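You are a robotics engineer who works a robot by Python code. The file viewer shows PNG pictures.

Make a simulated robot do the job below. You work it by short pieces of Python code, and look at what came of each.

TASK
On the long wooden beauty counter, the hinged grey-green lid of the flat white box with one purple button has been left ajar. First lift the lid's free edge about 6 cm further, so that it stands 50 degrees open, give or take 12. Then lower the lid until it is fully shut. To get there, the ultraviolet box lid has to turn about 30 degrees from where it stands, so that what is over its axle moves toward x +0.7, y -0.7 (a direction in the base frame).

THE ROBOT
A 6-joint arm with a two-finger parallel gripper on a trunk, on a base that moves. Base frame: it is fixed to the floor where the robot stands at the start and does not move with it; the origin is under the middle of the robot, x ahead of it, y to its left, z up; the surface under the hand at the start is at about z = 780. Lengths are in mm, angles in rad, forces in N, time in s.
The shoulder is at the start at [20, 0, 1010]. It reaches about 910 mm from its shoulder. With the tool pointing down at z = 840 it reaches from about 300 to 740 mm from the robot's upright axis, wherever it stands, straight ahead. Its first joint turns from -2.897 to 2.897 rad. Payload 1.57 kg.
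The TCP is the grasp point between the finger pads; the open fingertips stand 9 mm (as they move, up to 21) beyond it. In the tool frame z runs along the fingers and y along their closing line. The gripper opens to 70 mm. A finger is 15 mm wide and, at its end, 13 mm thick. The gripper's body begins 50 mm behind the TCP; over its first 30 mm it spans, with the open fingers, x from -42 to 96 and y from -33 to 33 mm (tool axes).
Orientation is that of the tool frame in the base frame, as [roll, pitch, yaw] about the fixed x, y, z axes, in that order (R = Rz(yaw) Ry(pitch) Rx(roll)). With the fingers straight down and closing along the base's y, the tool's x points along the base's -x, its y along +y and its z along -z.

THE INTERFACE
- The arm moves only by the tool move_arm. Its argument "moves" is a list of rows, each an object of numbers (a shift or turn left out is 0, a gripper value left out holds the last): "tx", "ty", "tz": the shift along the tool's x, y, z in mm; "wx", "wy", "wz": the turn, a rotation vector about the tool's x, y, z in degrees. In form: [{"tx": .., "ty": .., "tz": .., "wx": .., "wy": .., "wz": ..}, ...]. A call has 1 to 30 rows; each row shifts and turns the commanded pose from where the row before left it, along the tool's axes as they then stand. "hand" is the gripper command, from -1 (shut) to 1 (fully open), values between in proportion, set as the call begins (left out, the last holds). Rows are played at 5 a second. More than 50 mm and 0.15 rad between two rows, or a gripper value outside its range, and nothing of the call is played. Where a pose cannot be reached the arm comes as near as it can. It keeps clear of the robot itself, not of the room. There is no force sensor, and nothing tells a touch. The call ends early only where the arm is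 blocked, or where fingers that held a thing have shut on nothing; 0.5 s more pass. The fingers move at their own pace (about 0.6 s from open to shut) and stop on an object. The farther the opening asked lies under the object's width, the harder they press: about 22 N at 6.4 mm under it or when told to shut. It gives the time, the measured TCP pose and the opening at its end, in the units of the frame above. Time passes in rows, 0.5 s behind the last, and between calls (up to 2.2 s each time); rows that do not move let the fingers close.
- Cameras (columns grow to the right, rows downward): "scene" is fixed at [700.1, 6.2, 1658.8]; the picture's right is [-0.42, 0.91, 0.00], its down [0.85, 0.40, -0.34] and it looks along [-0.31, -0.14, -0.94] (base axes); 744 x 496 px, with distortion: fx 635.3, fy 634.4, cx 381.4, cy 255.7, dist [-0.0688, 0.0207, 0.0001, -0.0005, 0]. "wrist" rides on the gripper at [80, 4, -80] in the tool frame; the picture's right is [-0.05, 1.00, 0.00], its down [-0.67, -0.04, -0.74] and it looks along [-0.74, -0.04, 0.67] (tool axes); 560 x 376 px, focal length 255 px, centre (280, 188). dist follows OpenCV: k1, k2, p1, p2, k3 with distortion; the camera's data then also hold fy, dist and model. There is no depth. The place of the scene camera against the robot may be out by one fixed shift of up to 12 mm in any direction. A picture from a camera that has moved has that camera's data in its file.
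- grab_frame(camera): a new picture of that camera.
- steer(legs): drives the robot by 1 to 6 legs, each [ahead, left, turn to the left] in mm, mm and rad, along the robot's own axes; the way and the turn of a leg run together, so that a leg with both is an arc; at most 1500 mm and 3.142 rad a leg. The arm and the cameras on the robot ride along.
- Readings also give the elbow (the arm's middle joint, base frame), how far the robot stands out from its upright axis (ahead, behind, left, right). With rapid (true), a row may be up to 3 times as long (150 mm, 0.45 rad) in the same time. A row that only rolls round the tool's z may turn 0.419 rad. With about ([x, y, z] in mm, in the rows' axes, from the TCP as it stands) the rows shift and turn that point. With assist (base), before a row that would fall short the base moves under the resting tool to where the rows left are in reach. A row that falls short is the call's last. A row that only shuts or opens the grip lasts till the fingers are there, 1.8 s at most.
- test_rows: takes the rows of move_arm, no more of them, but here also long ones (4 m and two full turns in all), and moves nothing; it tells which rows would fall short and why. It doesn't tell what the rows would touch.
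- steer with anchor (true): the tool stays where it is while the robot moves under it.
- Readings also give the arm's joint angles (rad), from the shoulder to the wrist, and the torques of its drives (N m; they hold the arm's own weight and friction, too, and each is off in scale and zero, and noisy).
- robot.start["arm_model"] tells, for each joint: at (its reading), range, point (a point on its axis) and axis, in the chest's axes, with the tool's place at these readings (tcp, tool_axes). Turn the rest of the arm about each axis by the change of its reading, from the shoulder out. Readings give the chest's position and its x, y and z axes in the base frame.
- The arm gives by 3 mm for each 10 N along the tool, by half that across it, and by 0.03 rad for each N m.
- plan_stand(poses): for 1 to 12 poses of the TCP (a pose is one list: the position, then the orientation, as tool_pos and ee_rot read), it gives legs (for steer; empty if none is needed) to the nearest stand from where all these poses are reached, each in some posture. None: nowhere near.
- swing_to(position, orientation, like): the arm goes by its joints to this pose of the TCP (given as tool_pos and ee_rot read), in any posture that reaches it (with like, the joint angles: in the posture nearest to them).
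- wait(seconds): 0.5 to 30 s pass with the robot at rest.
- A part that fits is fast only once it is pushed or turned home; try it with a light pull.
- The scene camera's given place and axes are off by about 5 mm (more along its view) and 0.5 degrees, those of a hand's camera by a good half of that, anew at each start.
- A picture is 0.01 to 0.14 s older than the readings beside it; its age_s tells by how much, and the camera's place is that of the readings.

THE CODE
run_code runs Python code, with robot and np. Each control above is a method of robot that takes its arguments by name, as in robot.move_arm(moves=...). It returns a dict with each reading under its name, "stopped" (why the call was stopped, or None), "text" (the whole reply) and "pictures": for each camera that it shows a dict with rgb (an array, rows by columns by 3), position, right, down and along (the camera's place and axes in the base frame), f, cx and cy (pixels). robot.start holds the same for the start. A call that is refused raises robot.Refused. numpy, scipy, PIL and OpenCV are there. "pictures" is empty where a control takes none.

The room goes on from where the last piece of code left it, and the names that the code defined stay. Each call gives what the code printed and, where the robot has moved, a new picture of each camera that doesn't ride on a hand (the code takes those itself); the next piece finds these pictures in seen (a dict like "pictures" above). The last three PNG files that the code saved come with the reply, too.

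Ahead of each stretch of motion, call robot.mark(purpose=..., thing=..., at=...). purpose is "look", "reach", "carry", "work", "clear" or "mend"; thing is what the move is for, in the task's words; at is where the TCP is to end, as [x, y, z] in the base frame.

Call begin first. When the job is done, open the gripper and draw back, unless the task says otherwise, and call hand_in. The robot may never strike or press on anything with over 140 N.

Request:
begin()

```text
The code runs in /workdir/runs/start0.
time: 0.0
tool_pos: [383.3, -282.8, 1092.5]
ee_rot: [3.14, 0.0, -3.142]
width: 69.5
joint angles: [0.66, 0.19, 0.0, 1.693, 0.0, 1.258, -0.66]
joint torques: [0.65, -19.89, -1.51, -9.18, -0.06, -0.05, -0.01]
elbow: [105.5, -64.8, 1358.5]
robot x, y, heading: [-1.5, -0.7, 0.003]
stands out: [438.0, 375.0, 321.0, 336.0]
chest position: [0.5, -0.2, 1010.0]
chest axes: [[1.0, 0.0, -0.0009], [0.0, 1.0, 0.0002], [0.0009, -0.0002, 1.0]]
at 0 s; pictures: scene
```

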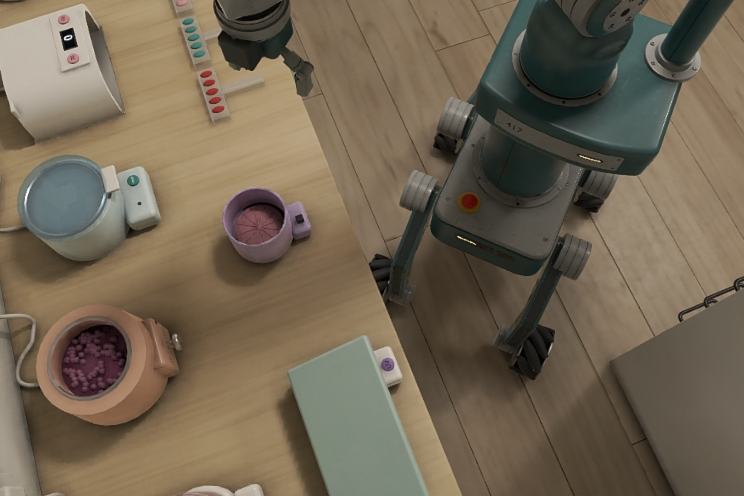

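```python
from PIL import Image
import cv2
print({k:v for k,v in robot.start.items() if k not in('pictures',)})
s=robot.grab_frame(camera='scene'); w=robot.grab_frame(camera='wrist')
S=s['pictures']['scene']; W=w['pictures']['wrist']
print({k:v for k,v in S.items() if k!='rgb'});print({k:v for k,v in W.items() if k!='rgb'})
Image.fromarray(S['rgb']).resize((1488,992),Image.LANCZOS).save('s.png')
Image.fromarray(W['rgb']).resize((1120,752),Image.LANCZOS).save('w.png')
Image.fromarray(S['rgb'][310:496,260:470]).resize((1260,1116),Image.LANCZOS).save('c.png')
```

```text
{'stopped': None, 'text': 'time: 0.0\ntool_pos: [383.3, -282.8, 1092.5]\nee_rot: [3.14, 0.0, -3.142]\nwidth: 69.5\njoint angles: [0.66, 0.19, 0.0, 1.693, 0.0, 1.258, -0.66]\njoint torques: [0.65, -19.89, -1.51, -9.18, -0.06, -0.05, -0.01]\nelbow: [105.5, -64.8, 1358.5]\nrobot x, y, heading: [-1.5, -0.7, 0.003]\nstands out: [438.0, 375.0, 321.0, 336.0]\nchest position: [0.5, -0.2, 1010.0]\nchest axes: [[1.0, 0.0, -0.0009], [0.0, 1.0, 0.0002], [0.0009, -0.0002, 1.0]]', 'time': 0.0, 'tool_pos': [383.3, -282.8, 1092.5], 'ee_rot': [3.14, 0.0, -3.142], 'width': 69.5, 'joint angles': [0.66, 0.19, 0.0, 1.693, 0.0, 1.258, -0.66], 'joint torques': [0.65, -19.89, -1.51, -9.18, -0.06, -0.05, -0.01], 'elbow': [105.5, -64.8, 1358.5], 'robot x, y, heading': [-1.5, -0.7, 0.003], 'stands out': [438.0, 375.0, 321.0, 336.0], 'chest position': [0.5, -0.2, 1010.0], 'chest axes': [[1.0, 0.0, -0.0009], [0.0, 1.0, 0.0002], [0.0009, -0.0002, 1.0]], 'arm_model': {'at': [0.66008, 0.19094, 0.0, 1.69245, 0.0, 1.25803, -0.66008], 'range': [[-2.86234, 2.86234], [-1.46608, 2.05949], [0.0, 0.0], [0.03491, 2.56563], [-2.86234, 2.86234], [-2.00713, 2.00713], [-3.00197, 3.00197]], 'point': [[19.2, 0.2, -166.4], [19.1, 0.2, 1.1], [35.3, -12.4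, 107.8], [102.6, -64.7, 349.6], [197.9, -138.7, 350.6], [380.8, -280.7, 276.0], [380.9, -280.7, 206.0]], 'axis': [[0.0009, -0.0002, -1.0], [0.6132, 0.7899, 0.0004], [0.0, 0.0, 0.0], [0.6132, 0.7899, 0.0004], [0.7519, -0.5835, -0.3068], [0.6132, 0.7899, 0.0003], [0.001, -0.0003, -1.0]], 'slides': [False, False, False, False, False, False, False], 'tcp': [381.0, -280.8, 84.9], 'tool_axes': [[-1.0, 0.0001, -0.001], [0.0001, 1.0, -0.0003], [0.001, -0.0003, -1.0]]}}
{'position': array([ 700.1,    6.2, 1658.8]), 'right': array([-0.4201,  0.9075,  0.    ]), 'down': array([ 0.8541,  0.3954, -0.338 ]), 'along': array([-0.3067, -0.142 , -0.9412]), 'f': 635.3, 'cx': 381.4, 'cy': 255.7, 'fy': 634.4, 'dist': array([-0.0688,  0.0207,  0.0001, -0.0005,  0.    ]), 'model': 'radial', 'age_s': 0.089}
{'position': array([ 303.8, -277.9, 1170.7]), 'right': array([ 5.210e-02,  9.987e-01, -3.000e-04]), 'down': array([ 0.6678, -0.0347,  0.7435]), 'along': array([ 0.7425, -0.0389, -0.6688]), 'f': 255.3, 'cx': 280.0, 'cy': 188.0, 'age_s': 0.024}
at 0 s; pictures: s.png, w.png, c.png
```

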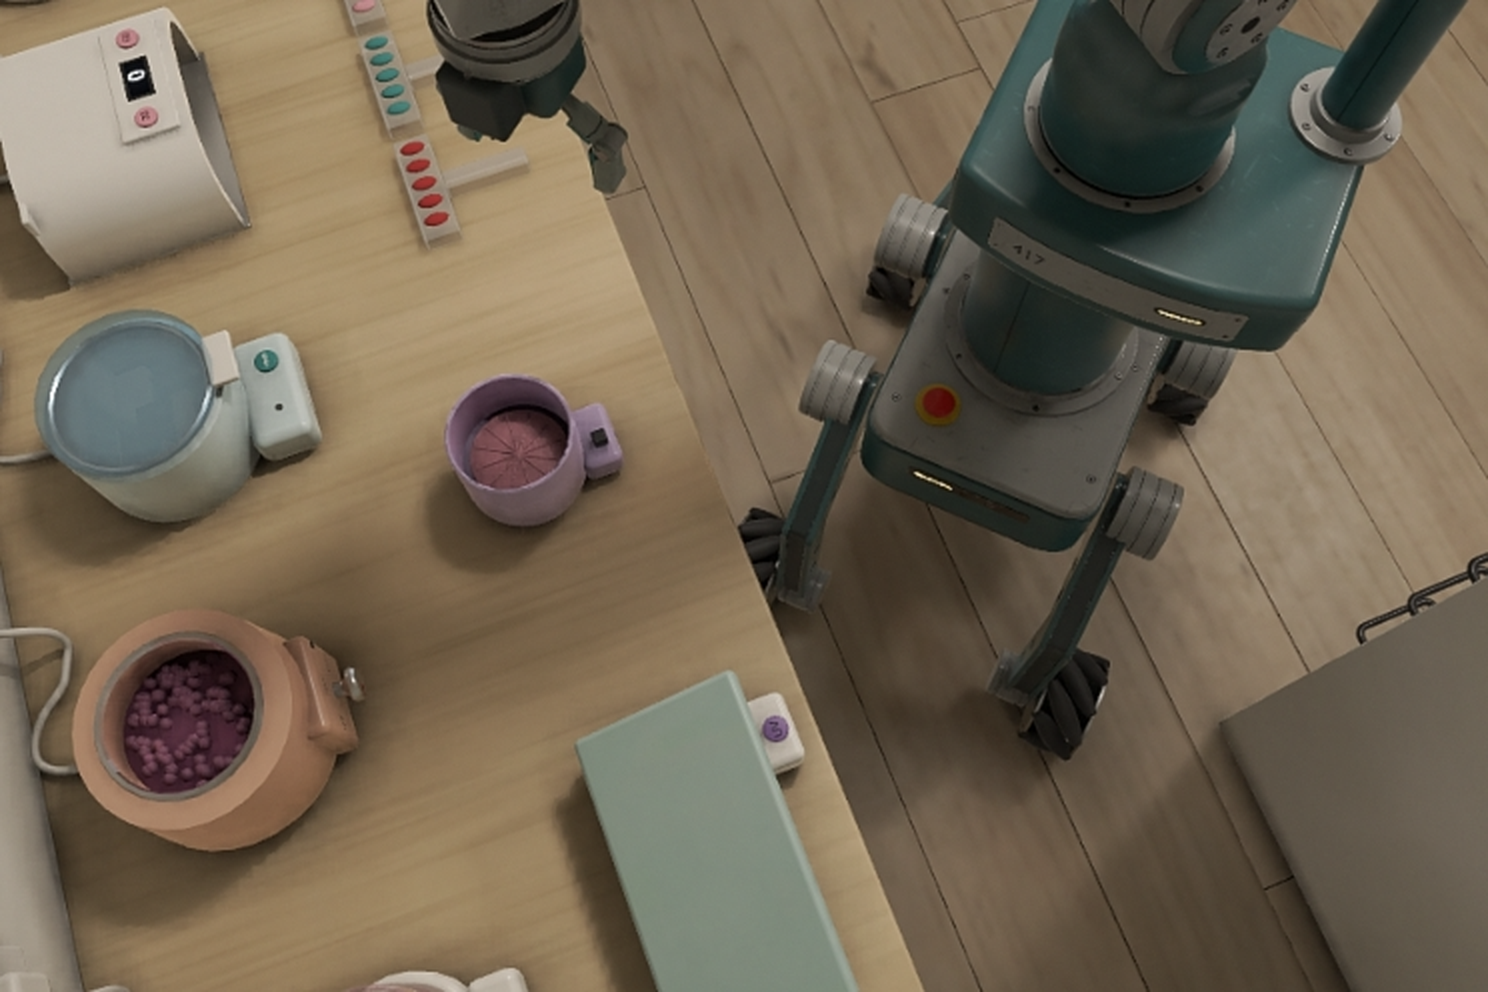

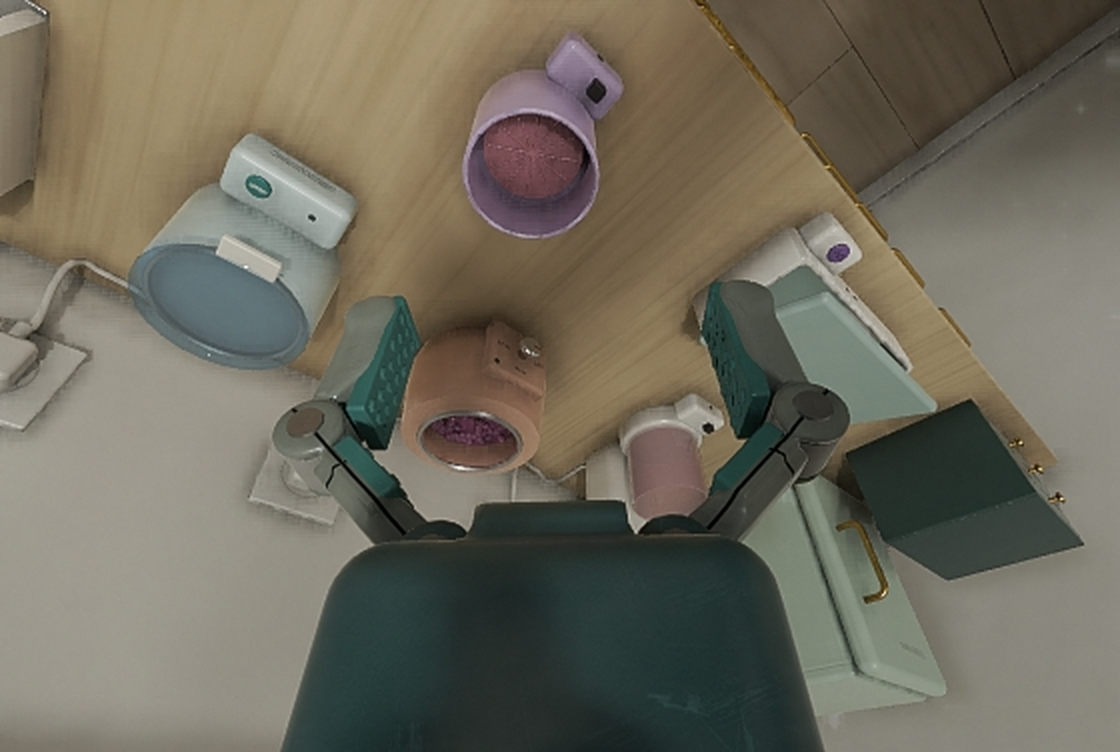

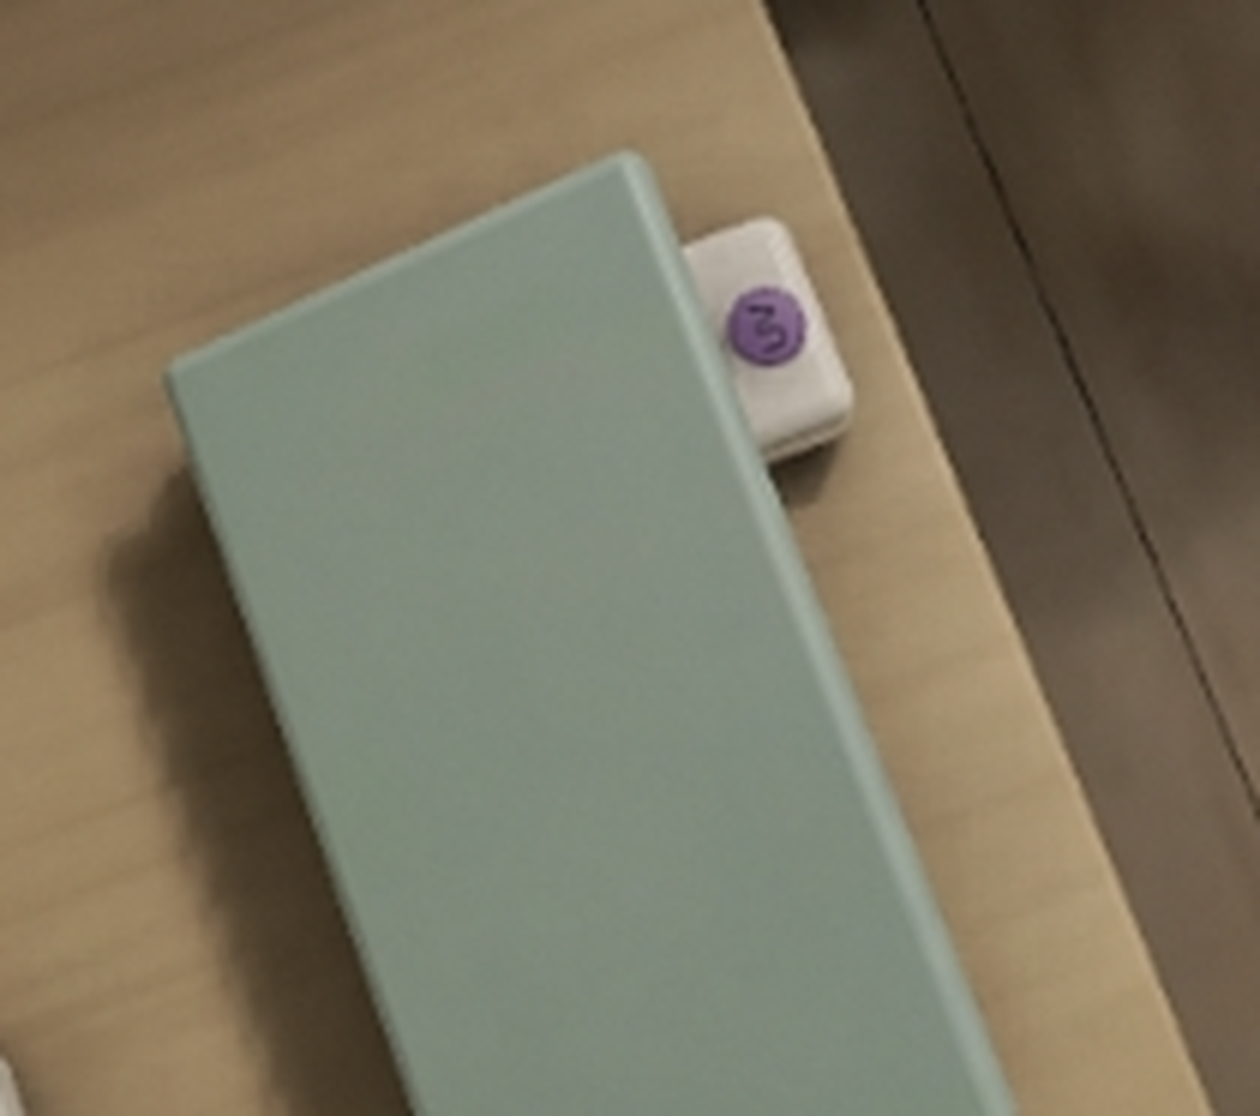

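```python
from scipy.spatial.transform import Rotation as Rot
np.set_printoptions(precision=2,suppress=True)
def ray(C,u,v):
    K=np.array([[C['f'],0,C['cx']],[0,C.get('fy',C['f']),C['cy']],[0,0,1.]])
    d=np.array(C.get('dist',np.zeros(5)),float)
    x,y=cv2.undistortPoints(np.array([[[u,v]]],float),K,d)[0,0]
    r=x*np.array(C['right'])+y*np.array(C['down'])+np.array(C['along'])
    return np.array(C['position'],float),r/np.linalg.norm(r)
def onz(C,u,v,z):
    p,r=ray(C,u,v);return p+r*(z-p[2])/r[2]
def proj(C,P):
    q=np.atleast_2d(P)-np.array(C['position'])
    M=np.array([C['right'],C['down'],C['along']]);q=q@M.T
    K=np.array([[C['f'],0,C['cx']],[0,C.get('fy',C['f']),C['cy']],[0,0,1.]])
    d=np.array(C.get('dist',np.zeros(5)),float)
    return cv2.projectPoints(q,np.zeros(3),np.zeros(3),K,d)[0][:,0]
def tri(*obs):
    A=np.zeros((3,3));b=np.zeros(3)
    for C,u,v in obs:
        p,r=ray(C,u,v);M=np.eye(3)-np.outer(r,r);A+=M;b+=M@p
    X=np.linalg.solve(A,b)
    return X,[np.linalg.norm(np.cross(X-ray(*o)[0],ray(*o)[1])) for o in obs]
def crop(C,x0,y0,x1,y1,k,name):
    Image.fromarray(C['rgb'][y0:y1,x0:x1]).resize(((x1-x0)*k,(y1-y0)*k),Image.BICUBIC).save(name)
crop(W,340,90,490,230,8,'c.png')
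print('button',tri((S,387.3,364),(W,419,126)))
for u,v in [(303,100),(375,280),(459,494)]: print('edge',onz(S,u,v,780))
```

```text
button (array([562.49, -53.73, 805.98]), [np.float64(4.625550857738636), np.float64(4.625550857738556)])
edge [ 223.42 -354.47  780.  ]
edge [ 451.65 -119.06  780.  ]
edge [671.85 104.96 780.  ]
at 0 s; pictures: c.png
```

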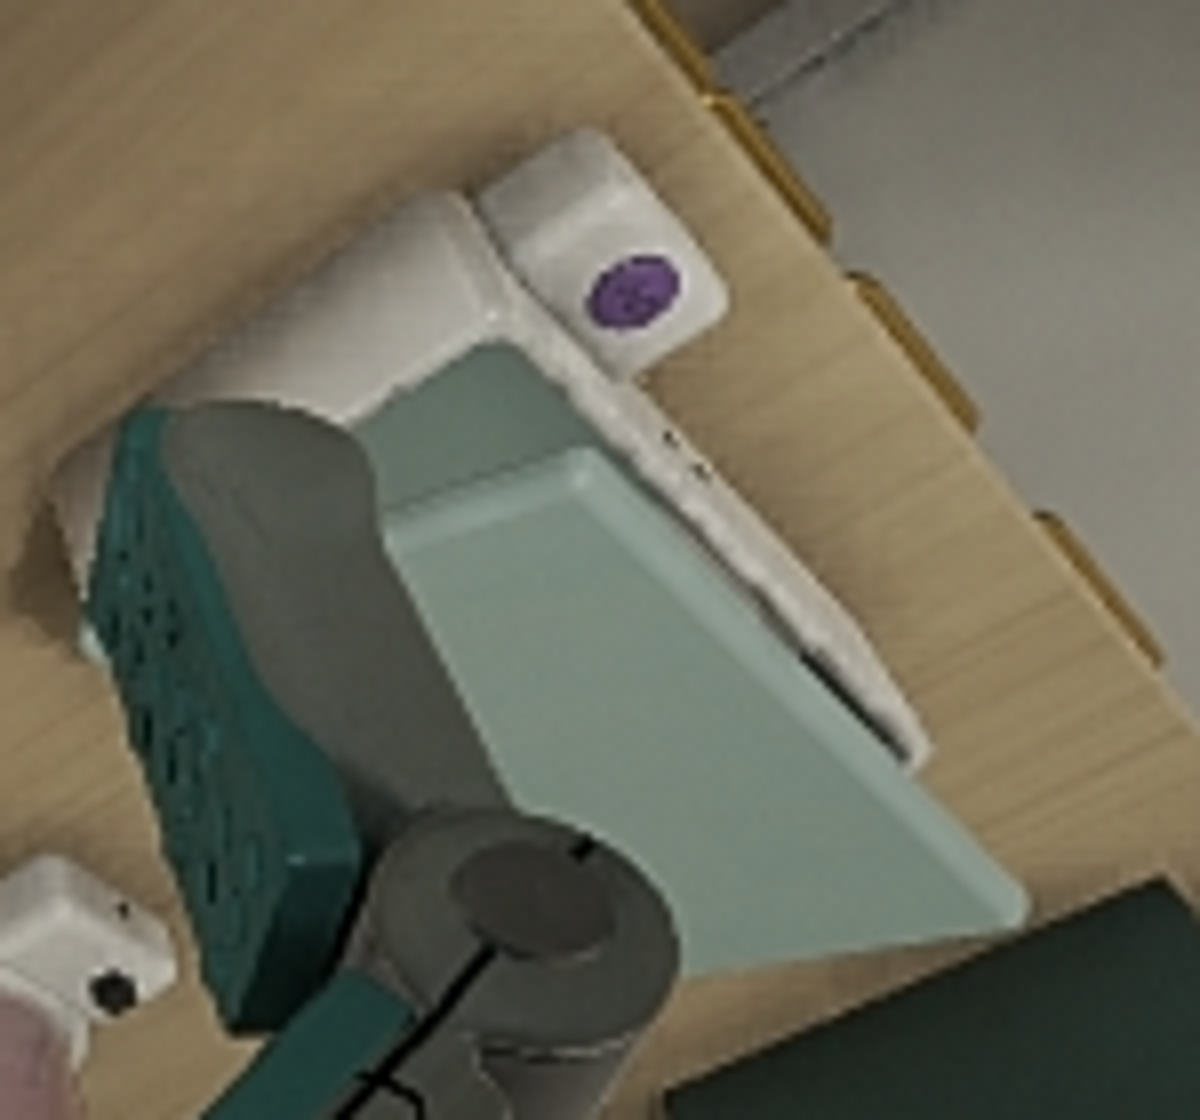

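```python
A,e=tri((S,364.2,336.5),(W,412.0,149.3));print('free near',A,e)
B,e=tri((S,288.4,371.8),(W,350.5,169.5));print('hinge near',B,e)
print(A-B,np.linalg.norm(A-B))
F=onz(W,340+1015/8-.5,90+915/8-.5,A[2]);print('far',F,F-A)
print('free edge scene',onz(S,364.2,336.5,A[2]),onz(S,260+990/6,495,A[2]))
print('hinge edge scene',onz(S,288.4,371.8,B[2]),onz(S,260+420/6,495,B[2]))
for u,v in [(340+625/8,90),(340+1199/8,90+740/8)]: print('edge W',onz(W,u,v,780))
print('box bottom front corner',onz(W,340+450/8,90+190/8,780))
print('box bottom back corner',onz(W,340+50/8,90+480/8,780))
for z in (830,840,850):print('rim',onz(W,340+495/8,90+320/8,z),onz(W,340+920/8,90+760/8,z))
print('dark box',[onz(W,u/2,v/2,780) for u,v in [(848,455),(972,400)]])
print('other furniture',[onz(S,612,362,z) for z in (0,400,780)],[onz(S,743,292,z) for z in (0,400,780)])
print('cup',tri((S,254,217),(W,265,87)))
```

```text
free near [554.44 -90.56 874.15] [np.float64(5.086836170630915), np.float64(5.086836170630945)]
hinge near [ 629.55 -163.68  836.03] [np.float64(4.00929090809714), np.float64(4.0092909080972525)]
[-75.11  73.12  38.12] 111.53924953146957
far [695.24  49.71 874.15] [140.8  140.27   0.  ]
free edge scene [551.49 -86.41 874.15] [692.41  58.7  874.15]
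hinge edge scene [ 627.82 -160.01  836.03] [740.81 -44.14 836.03]
edge W [514.36 -67.17 780.  ]
edge W [743.48 168.57 780.  ]
box bottom front corner [556.27 -89.89 780.  ]
box bottom back corner [ 632.89 -164.92  780.  ]
rim [554.15 -96.65 830.  ] [691.06  46.89 830.  ]
rim [ 546.8  -101.97  840.  ] [679.69  37.35 840.  ]
rim [ 539.45 -107.29  850.  ] [668.33  27.82 850.  ]
dark box [array([921.1 ,  88.19, 780.  ]), array([806.54, 193.65, 780.  ])]
other furniture [array([174.73, 435.06,   0.  ]), array([301.42, 331.64, 400.  ]), array([421.77, 233.4 , 780.  ])] [array([-165.18,  712.65,    0.  ]), array([ 43.48, 542.3 , 400.  ]), array([241.69, 380.46, 780.  ])]
cup (array([ 460.09, -302.83,  851.16]), [np.float64(3.1091738825210453), np.float64(3.1091738825209996)])
at 0 s; pictures: none, as the robot has not moved
```

```python
U=np.array([1,1,0])/2**.5; N=np.array([-1,1,0])/2**.5; Z=np.array([0,0,1.])
def P(u,n,z): return u*U+n*N+z*Z
def unz(p): return np.array([p@U,p@N,p[2]])
def Rt(pitch):
    a=np.radians(pitch); z=-N*np.cos(a)-Z*np.sin(a); x=-U
    return np.column_stack([x,np.cross(z,x),z])
def pose(r): return np.array(r['tool_pos'],float),Rot.from_euler('xyz',r['ee_rot']).as_matrix()
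def rows_of(p,R,poses):
    out=[]
    for q,Q in poses:
        t=R.T@(q-p); w_=np.degrees(Rot.from_matrix(R.T@Q).as_rotvec())
        out.append(dict(zip(['tx','ty','tz','wx','wy','wz'],map(float,[*t,*w_])))); p,R=q,Q
    return out
def ease(n): 
    t=np.arange(1,n+1)/n; return t*t*(3-2*t)
def slerp(R0,R1,s): return R0@Rot.from_rotvec(s*Rot.from_matrix(R0.T@R1).as_rotvec()).as_matrix()
p0,R0=pose(robot.start)
R1=Rt(30); E=P(427,-454,869); p1=E-R1[:,2]*70
c1=p0+(p1-p0)*np.array([.35,.45,.1]); c2=p1-R1[:,2]*60+Z*20
path=[((1-s)**3*p0+3*s*(1-s)**2*c1+3*s*s*(1-s)*c2+s**3*p1,slerp(R0,R1,s)) for s in ease(16)]
rows=rows_of(p0,R0,path)
for (q,Q),r in zip(path,rows): print(unz(q),round(np.linalg.norm([r['tx'],r['ty'],r['tz']]),1),round(np.linalg.norm([r['wx'],r['wy'],r['wz']]),1))
more=[(E,R1),(P(427,-485,920),Rt(60)),(P(427,-440,845),Rt(62))]
print(robot.test_rows(moves=rows_of(p0,R0,path+more))['text'])
```

```text
[  76.02 -469.35 1091.83] 5.3 0.8
[  90.25 -464.54 1089.53] 15.2 2.3
[ 112.96 -456.79 1084.84] 24.5 3.6
[ 143.23 -446.4  1076.93] 33.0 4.7
[ 179.66 -433.92 1065.24] 40.2 5.6
[ 220.29 -420.27 1049.73] 45.6 6.2
[ 262.63 -406.65 1030.94] 48.3 6.7
[ 303.88 -394.39 1009.93] 47.9 6.9
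[ 341.31 -384.76  988.11] 44.4 6.9
[ 372.68 -378.7   966.98] 38.3 6.7
[ 396.57 -376.59  947.9 ] 30.6 6.2
[ 412.68 -378.11  931.89] 22.8 5.6
[ 421.86 -382.25  919.49] 16.0 4.7
[ 425.86 -387.4   910.82] 10.8 3.6
[ 426.92 -391.68  905.71] 6.7 2.3
[ 427.   -393.38  904.  ] 2.4 0.8
every row is in reach
at 0 s; pictures: scene
```

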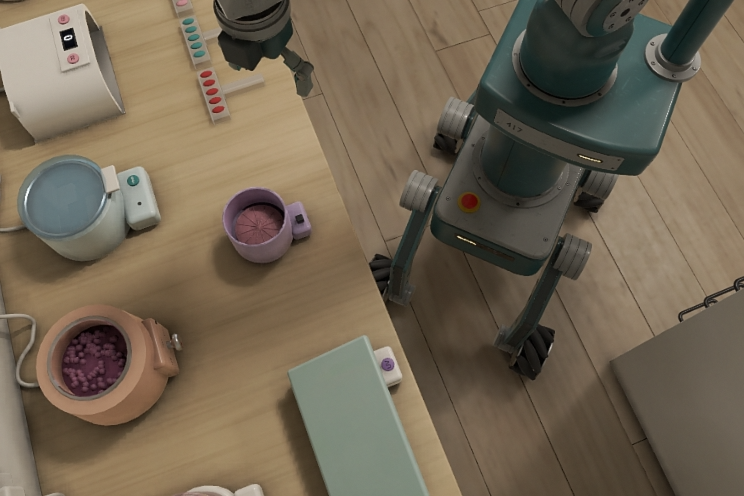

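```python
robot.mark(purpose='reach',thing="free edge of the grey-green lid",at=p1.tolist())
r1=robot.move_arm(moves=rows,hand=-0.1);print(r1['text'])
W1=robot.grab_frame(camera='wrist')['pictures']['wrist'];S1=robot.grab_frame(camera='scene')['pictures']['scene']
crop(W1,0,0,560,376,3,'w.png');print({k:v for k,v in W1.items() if k!='rgb'})
```

```text
time: 4.4
tool_pos: [579.6, 25.6, 902.9]
ee_rot: [-2.094, -0.003, -2.355]
width: 31.7
joint angles: [-0.311, 0.616, 0.0, 1.965, -1.662, 0.883, 0.911]
joint torques: [0.27, -27.02, -1.55, -6.5, -0.69, 1.48, -0.05]
elbow: [247.6, 72.1, 1284.0]
joints allow a turn about the tool's z of: [2.094, -3.84]
robot x, y, heading: [-1.5, -0.7, 0.003]
stands out: [607.0, 374.0, 321.0, 322.0]
chest position: [2.9, 0.9, 1009.4]
chest axes: [[1.0, 0.0, -0.0014], [0.0, 1.0, -0.0012], [0.0014, 0.0012, 1.0]]
{'position': array([472.1,  19.5, 940.3]), 'right': array([-0.32,  0.39, -0.87]), 'down': array([0.03, 0.92, 0.4 ]), 'along': array([ 0.95,  0.1 , -0.3 ]), 'f': 255.3, 'cx': 280.0, 'cy': 188.0, 'age_s': 0.046}
at 4 s; pictures: scene, w.png
```

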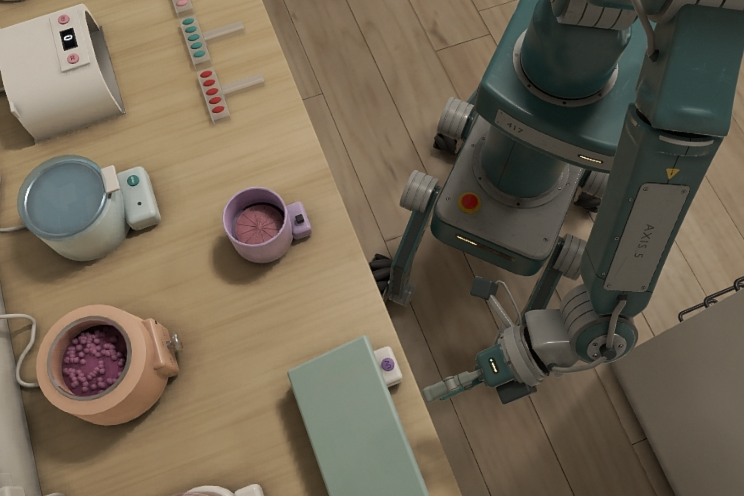

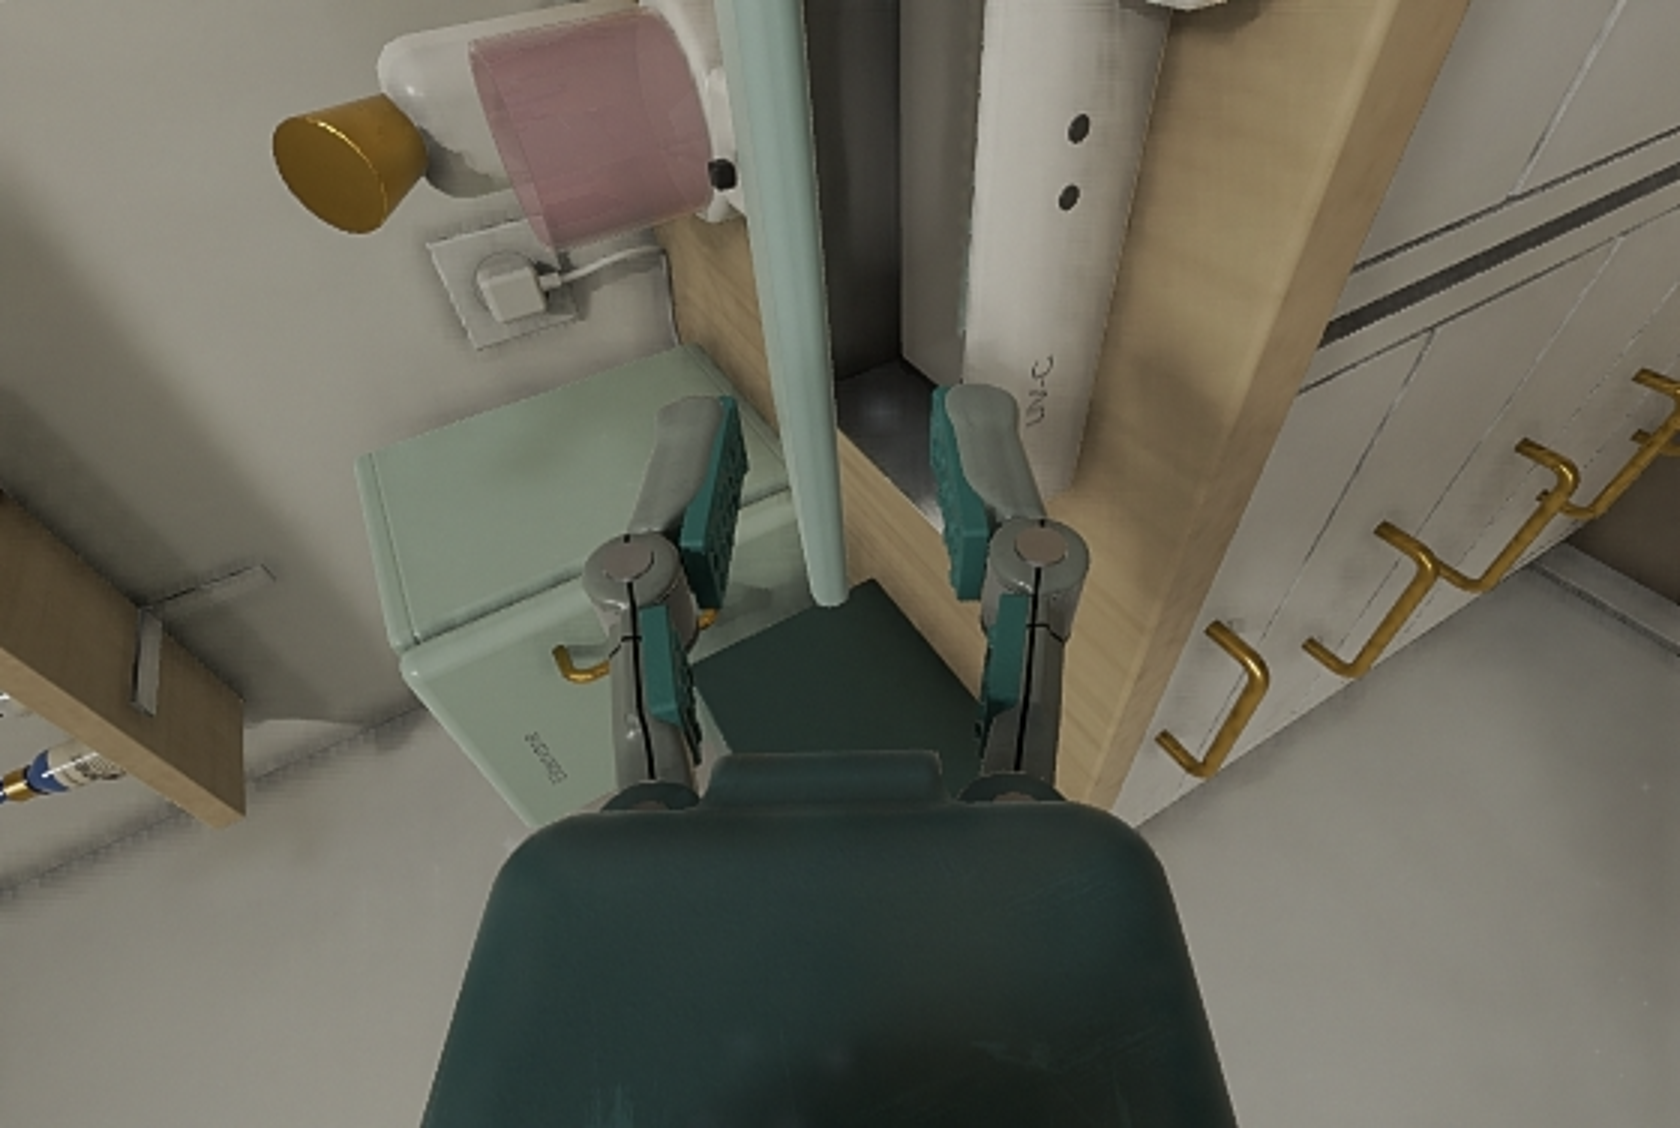

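```python
def l2(C,u,v):
    p,r=ray(C,u,v);p=unz(p)[1:];r=unz(r)[1:];return p,r/np.linalg.norm(r)
def tri2(*obs):
    A_=np.zeros((2,2));b=np.zeros(2)
    for o in obs:
        p,r=l2(*o);M=np.eye(2)-np.outer(r,r);A_+=M;b+=M@p
    X=np.linalg.solve(A_,b)
    return X,np.array([(X-l2(*o)[0])@np.array([-l2(*o)[1][1],l2(*o)[1][0]]) for o in obs])
w1=lambda x,y:(W1,(x+.5)/3-.5,(y+.5)/3-.5)
w0=lambda x,y:(W,340+(x+.5)/8-.5,90+(y+.5)/8-.5)
s0=lambda x,y:(S,260+(x+.5)/6-.5,310+(y+.5)/6-.5)
print('edge lower front',tri2(w1(806,10),w1(845,560),w0(620,462),w0(1000,865),s0(665,200),s0(1010,1090)))
print('  wrist only',tri2(w1(806,10),w1(845,560),w0(620,462),w0(1000,865)))
print('edge top front',tri2(w1(758,10),w1(815,560),w0(600,500),w0(980,895),s0(632,190),s0(985,1100)))
print('hinge top back',tri2(w1(718,10),w1(785,460),s0(180,410),s0(415,1100)))
print('rim front',tri2(w1(990,10),w1(968,370),w0(540,360),w0(900,740)))
print('bottom front',tri2(w1(1168,20),w1(1080,460),w0(660,405),w0(840,630)))
print('counter edge',tri2(w1(1405,10),w1(1150,630),w0(625,0),w0(1199,740)))
X,e=tri(w1(830,598),w0(1018,905));print('far corner',unz(X),e)
p,R=pose(r1)
# fingertips: near side face at tool x=+7.5
for nm,o in [('up tip in',w1(736,398)),('up tip out',w1(665,405)),('low tip in',w1(935,388)),('low tip out',w1(1010,392)),('pad base up',w1(703,545)),('pad base low',w1(955,538)),('knuckle low',w1(1042,545)),('knuckle up',w1(627,560)),('kn out',w1(1089,550))]:
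    c,d=ray(*o);c=R.T@(c-p);d=R.T@d;print(nm,c+d*(7.5-c[0])/d[0])
print(unz(p), proj(S1,[p,p+R@[0,-16,19],p+R@[0,16,19]]))
crop(S1,340,320,500,440,8,'c.png')
```

```text
edge lower front (array([-448.71,  875.21]), array([-0.85, -0.94,  5.34,  2.93, -2.13, -5.25]))
  wrist only (array([-453.36,  871.81]), array([ 0.04, -0.05,  1.22, -1.22]))
edge top front (array([-454.6 ,  881.29]), array([-1.39, -0.56,  5.21,  3.25, -1.98, -5.58]))
hinge top back (array([-556.12,  845.19]), array([ 0.73, -0.73,  1.15, -1.15]))
rim front (array([-457.46,  830.  ]), array([ 0.78, -0.81,  1.54, -1.51]))
bottom front (array([-454.19,  783.67]), array([ 1.56, -1.61, -1.18,  1.23]))
counter edge (array([-408.99,  780.59]), array([ 0.07, -0.13,  2.34, -2.29]))
far corner [ 524.74 -453.92  875.94] [np.float64(2.241852442816326), np.float64(2.2418524428163726)]
up tip in [  7.5  -17.18  21.38]
up tip out [  7.5  -28.56  20.35]
low tip in [ 7.5  14.74 21.65]
low tip out [ 7.5  26.32 19.7 ]
pad base up [  7.5  -18.6  -11.03]
pad base low [  7.5   14.64 -11.46]
knuckle low [  7.5   25.58 -13.27]
knuckle up [  7.5  -28.39 -13.24]
kn out [  7.5   31.3  -14.44]
[ 427.94 -391.74  902.9 ] [[439.3  391.53]
 [420.19 398.37]
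 [431.13 396.52]]
at 4 s; pictures: c.png
```

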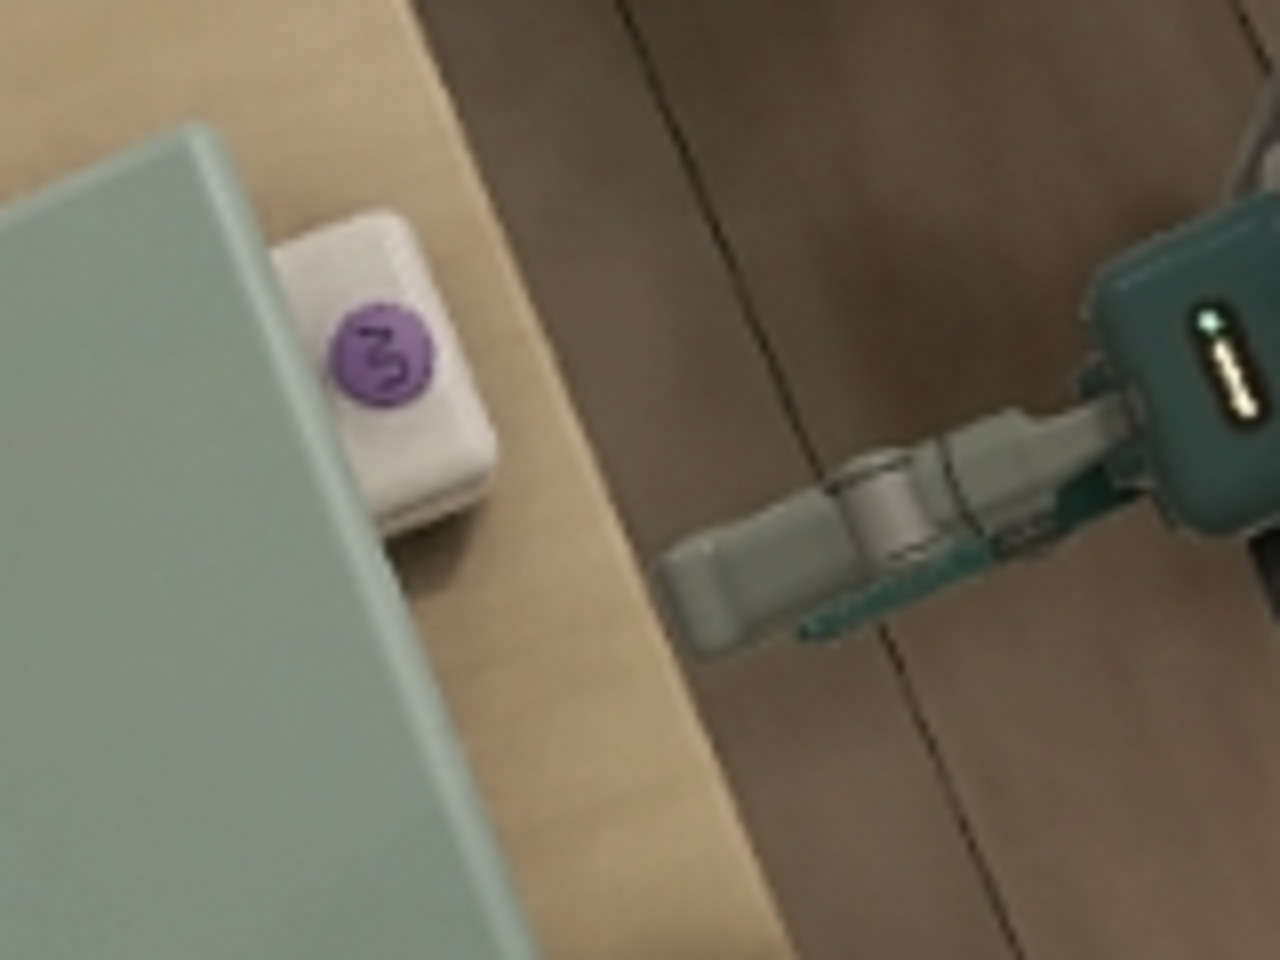

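```python
H=np.array([-563.,832.]); u0=428.
def lidpt(r,h,ang):
    a=np.radians(ang); return P(u0,H[0]+r*np.cos(a)-h*np.sin(a),H[1]+r*np.sin(a)+h*np.cos(a))
p,R=pose(r1)
p2=lidpt(116,9.3,20)
ins=[(p+(p2-p)*s,slerp(R,Rt(30),s)) for s in ease(6)]
robot.mark(purpose='reach',thing="free edge of the grey-green lid",at=p2.tolist())
r2=robot.move_arm(moves=rows_of(p,R,ins));print(r2['text'],'\n',unz(p2),unz(pose(r2)[0]))
W2=robot.grab_frame(camera='wrist')['pictures']['wrist'];crop(W2,0,0,560,376,2,'w2.png')
if r2['stopped'] is None and np.linalg.norm(pose(r2)[0]-p2)<4:
    up=[(lidpt(116,9.3,20+33.5*s),Rt(30+33.5*s)) for s in ease(10)]
    robot.mark(purpose='work',thing="grey-green lid: lift it to 50 degrees",at=up[-1][0].tolist())
    r3=robot.move_arm(moves=rows_of(p2,Rt(30),up));print(r3['text'],'\n',unz(up[-1][0]),unz(pose(r3)[0]))
    W3=robot.grab_frame(camera='wrist')['pictures']['wrist'];S3=robot.grab_frame(camera='scene')['pictures']['scene']
    crop(W3,0,0,560,376,3,'w.png')
```

```text
time: 5.9
tool_pos: [625.7, -21.5, 882.3]
ee_rot: [-2.094, -0.002, -2.357]
width: 31.7
joint angles: [-0.194, 0.721, 0.0, 1.838, -1.747, 0.819, 0.894]
joint torques: [0.37, -29.4, -1.15, -7.28, -0.87, 1.24, -0.09]
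elbow: [281.3, 50.6, 1258.8]
joints allow a turn about the tool's z of: [2.094, -3.84]
robot x, y, heading: [-1.5, -0.7, 0.003]
stands out: [653.0, 374.0, 321.0, 322.0]
chest position: [3.1, 0.7, 1009.4]
chest axes: [[1.0, 0.0, -0.0016], [0.0, 1.0, -0.001], [0.0016, 0.001, 1.0]] 
 [ 428.   -457.18  880.41] [ 427.23 -457.64  882.3 ]
time: 8.3
tool_pos: [656.7, -52.8, 932.2]
ee_rot: [-2.677, 0.003, -2.355]
width: 32.0
joint angles: [-0.01, 0.668, 0.0, 1.484, -0.506, 0.714, -0.431]
joint torques: [1.07, -29.99, -1.41, -9.36, -0.55, -0.37, -0.12]
elbow: [271.2, 1.9, 1273.9]
joints allow a turn about the tool's z of: [3.316, -2.443]
robot x, y, heading: [-1.5, -0.7, 0.003]
stands out: [686.0, 374.0, 321.0, 322.0]
chest position: [3.2, 0.4, 1009.4]
chest axes: [[1.0, 0.0, -0.0017], [0.0, 1.0, -0.0007], [0.0017, 0.0007, 1.0]] 
 [ 428.   -501.48  930.78] [ 427.02 -501.69  932.2 ]
at 8 s; pictures: scene, w2.png, w.png
```

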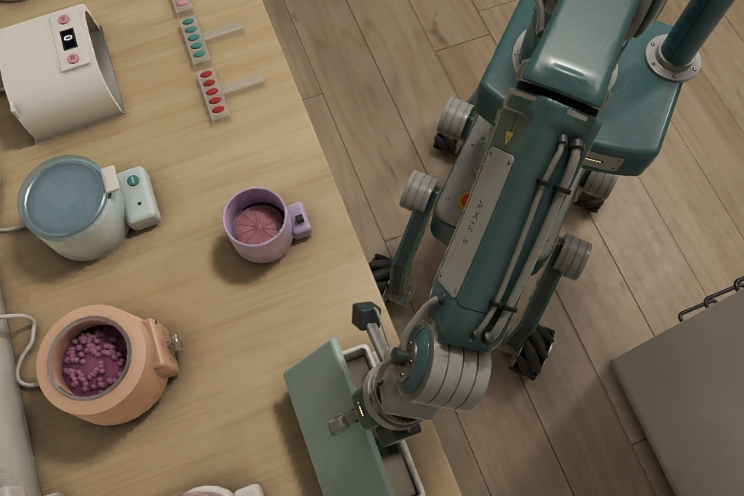

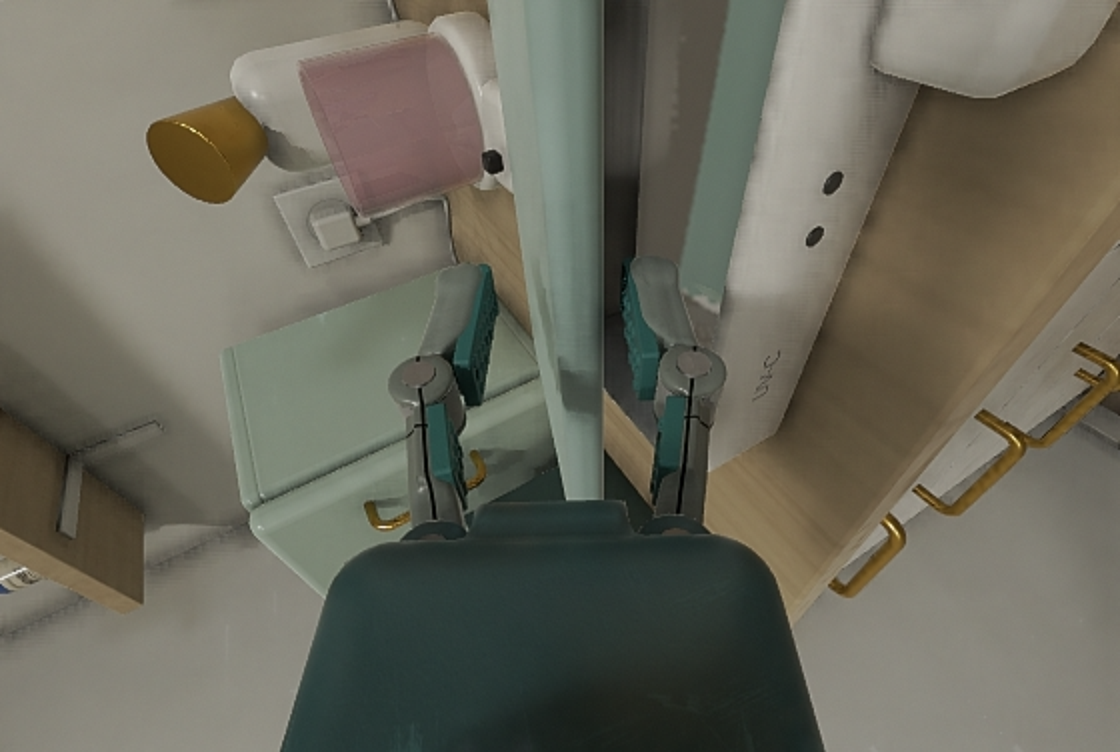

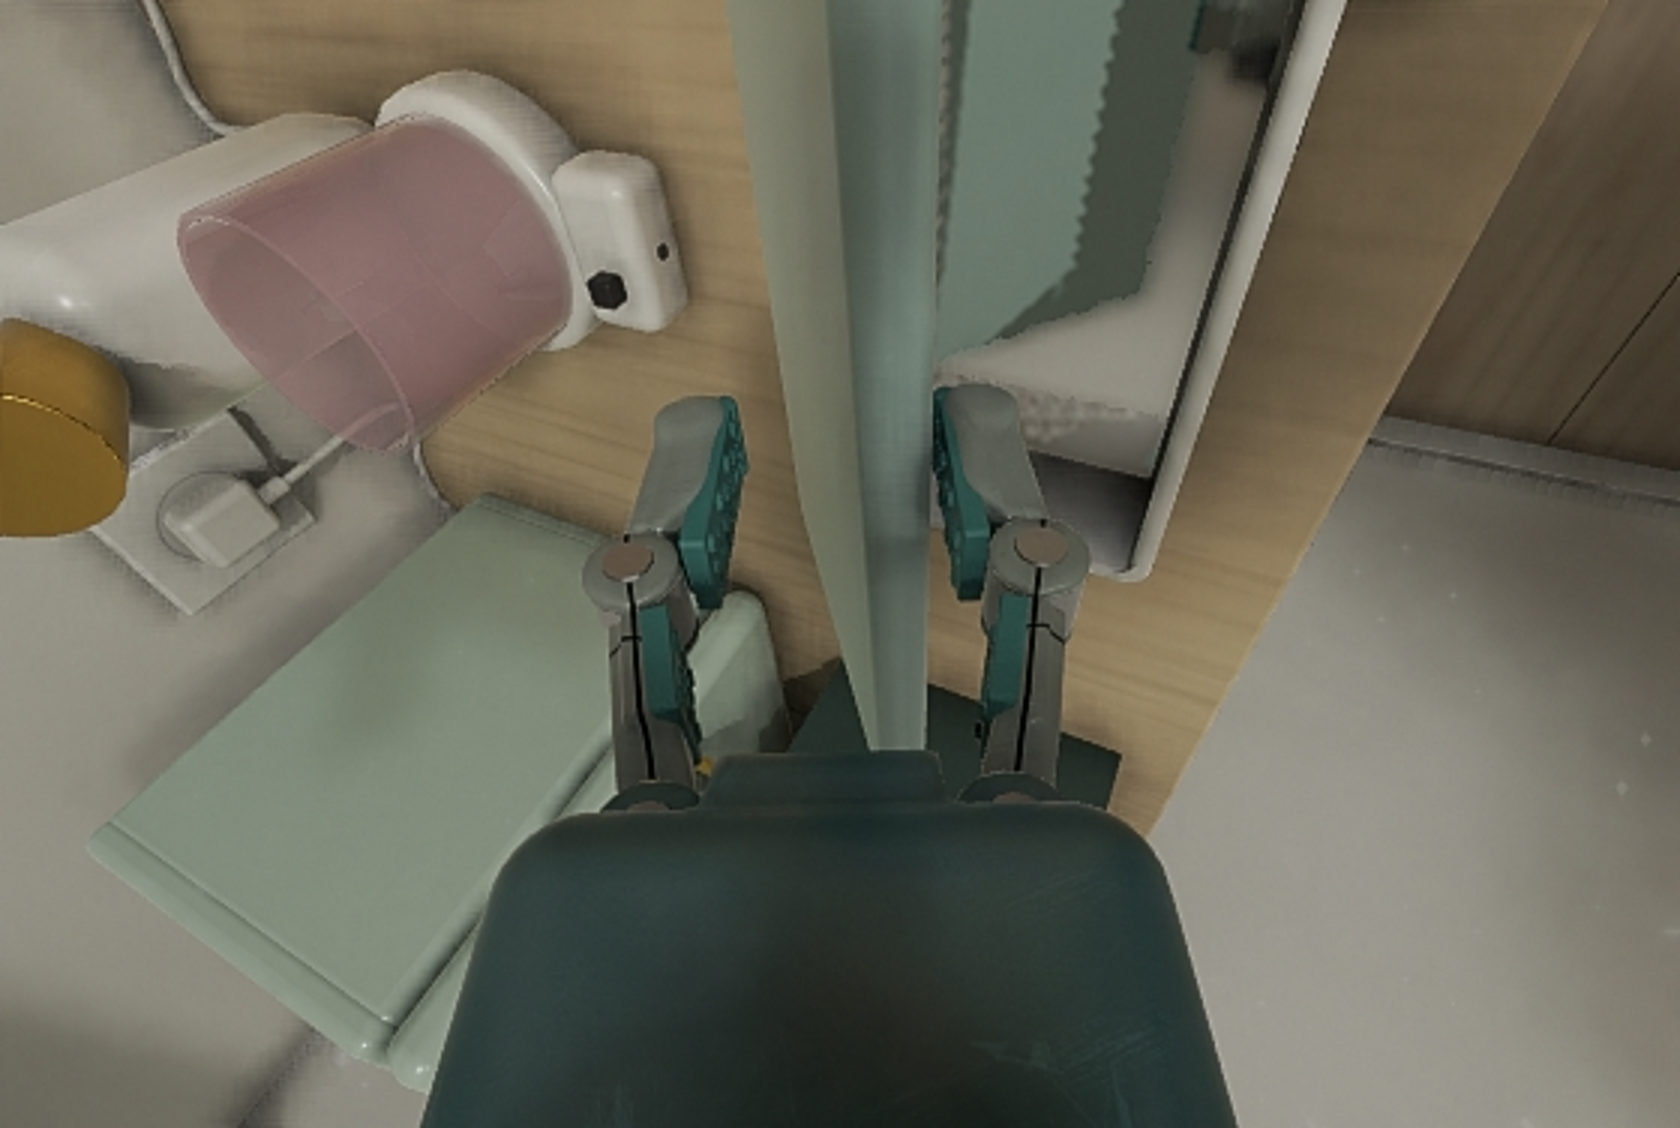

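```python
w2=lambda x,y:(W2,(x+.5)/2-.5,(y+.5)/2-.5)
w3=lambda x,y:(W3,(x+.5)/3-.5,(y+.5)/3-.5)
print('edge before',tri2(w1(806,10),w1(845,560),w0(620,462),w0(1000,865),w2(603,10),w2(603,480)))
print('rim',tri2(w1(988,10),w1(966,370),w2(792,10),w2(724,310),w3(1322,10),w3(1150,540)))
print('counter edge',tri2(w1(1405,10),w1(1150,630),w3(1590,10),w3(1160,800)))
print('hinge top back now',tri2(w3(728,10),w3(798,480),(S3,285,378),(S3,322,494)))
crop(S3,270,310,450,496,6,'c.png')
# scene-camera shift from the button, then the lid angle from the near free corner
for ang,C in [(20,S),(40,S3),(45,S3),(50,S3),(55,S3),(60,S3)]:
    q=lidpt(114,8.5,ang)+U*(328-u0); print(ang,proj(C,q), proj(W3,lidpt(114,0,ang))*3)
# wrist: where the lower front edge's sight plane meets the hinge circle
for nm,o in [('before',w2(603,300)),('now',w3(932,300))]:
    p_,d=l2(*o);b=(p_-H)@d;t=-b-np.sqrt(b*b-((p_-H)@(p_-H)-114**2));q=p_+t*d-H;print(nm,np.degrees(np.arctan2(q[1],q[0])))
```

```text
edge before (array([-453.35,  871.36]), array([ 0.45,  0.36,  1.3 , -1.15,  0.25, -1.17]))
rim (array([-459.23,  828.61]), array([ 1.15, -0.31, -0.05, -1.02,  1.45, -1.14]))
counter edge (array([-411.32,  776.44]), array([ 0.06, -0.15,  2.67, -2.6 ]))
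hinge top back now (array([-562.39,  851.33]), array([ 0.84, -0.86, -0.1 ,  0.12]))
20 [[358.04 337.12]] [[1229.44  370.5 ]]
40 [[339.46 337.49]] [[1061.28  461.15]]
45 [[333.3  338.32]] [[1004.75  478.87]]
50 [[326.61 339.44]] [[943.99 493.53]]
55 [[319.44 340.85]] [[880.2 504.7]]
60 [[311.85 342.56]] [[814.74 512.05]]
before 19.262851503094456
now 51.60374327324668
at 8 s; pictures: c.png
```

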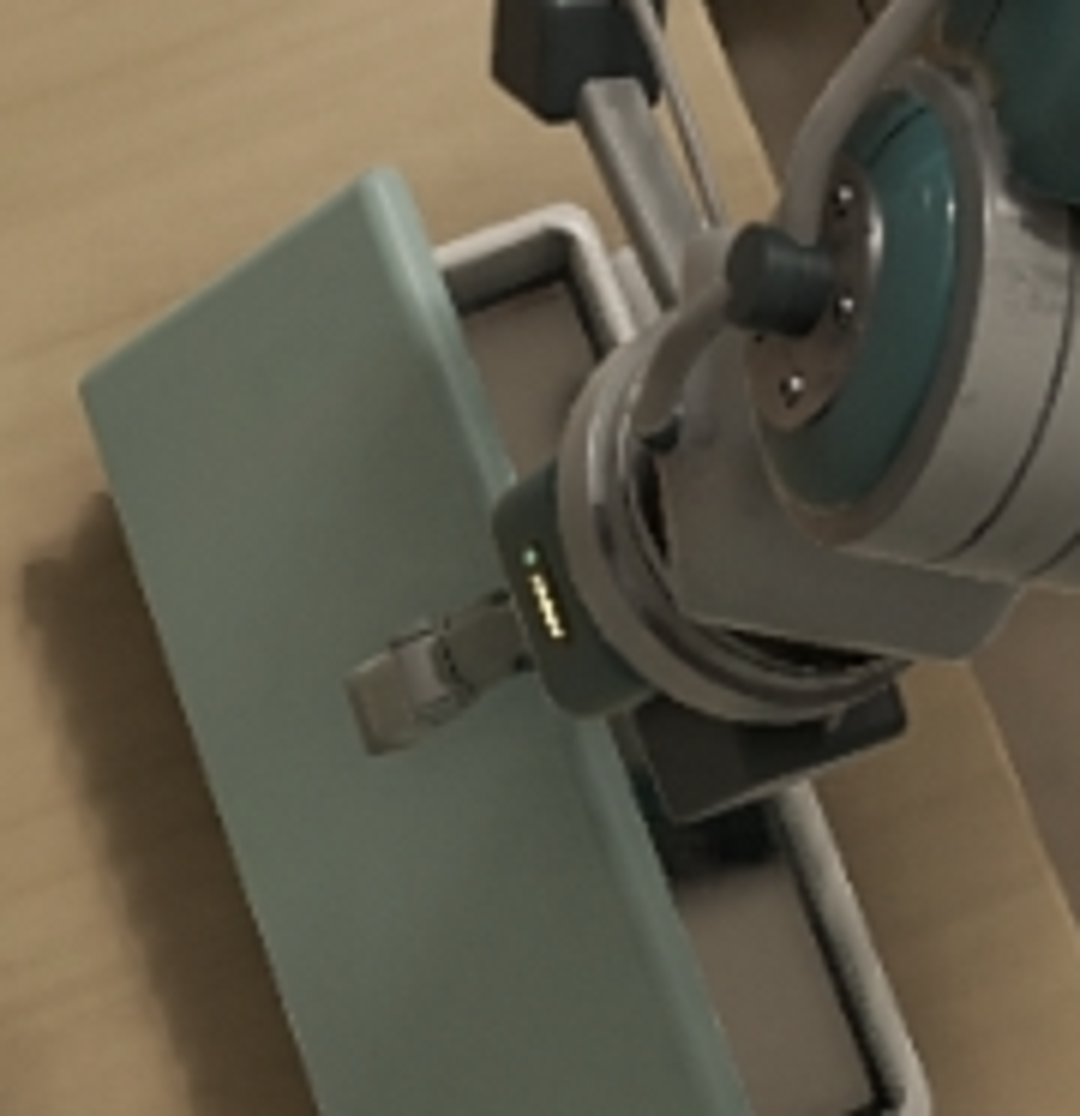

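```python
pc,Rc=up[-1]
T=np.array([0,-16.,20.])
t0=unz(pc+Rc@T)[1:]-H; rho=np.linalg.norm(t0); rr0=np.sqrt(rho**2-81); a0=np.degrees(np.arctan2(t0[1],t0[0])-np.arctan2(9,rr0));print(rr0,a0)
def down(a): return lidpt(rr0+(102-rr0)*min(1,(a0-a)/a0),9,a)-Rc@T,Rc
seg=[down(a0-4.5*s) for s in (0.5,1)]
robot.mark(purpose='work',thing="grey-green lid: lower it",at=seg[-1][0].tolist())
r4=robot.move_arm(moves=rows_of(pc,Rc,seg));print(r4['text'],'\n',unz(seg[-1][0]),unz(pose(r4)[0]))
W4=robot.grab_frame(camera='wrist')['pictures']['wrist'];crop(W4,0,0,560,376,2,'w.png')
```

```text
95.56087931642355 61.114998795138575
time: 9.1
tool_pos: [651.1, -46.1, 930.2]
ee_rot: [-2.677, 0.004, -2.36]
width: 31.4
joint angles: [-0.021, 0.66, 0.0, 1.51, -0.52, 0.703, -0.407]
joint torques: [1.06, -29.77, -1.43, -8.64, -0.51, -0.42, -0.08]
elbow: [269.9, 9.9, 1273.7]
joints allow a turn about the tool's z of: [3.316, -2.618]
robot x, y, heading: [-1.5, -0.7, 0.003]
stands out: [681.0, 374.0, 321.0, 322.0]
chest position: [3.2, 0.4, 1009.4]
chest axes: [[1.0, 0.0, -0.0016], [0.0, 1.0, -0.0007], [0.0016, 0.0007, 1.0]] 
 [ 428.   -494.43  927.9 ] [ 427.8  -492.99  930.2 ]
at 9 s; pictures: scene, w.png
```

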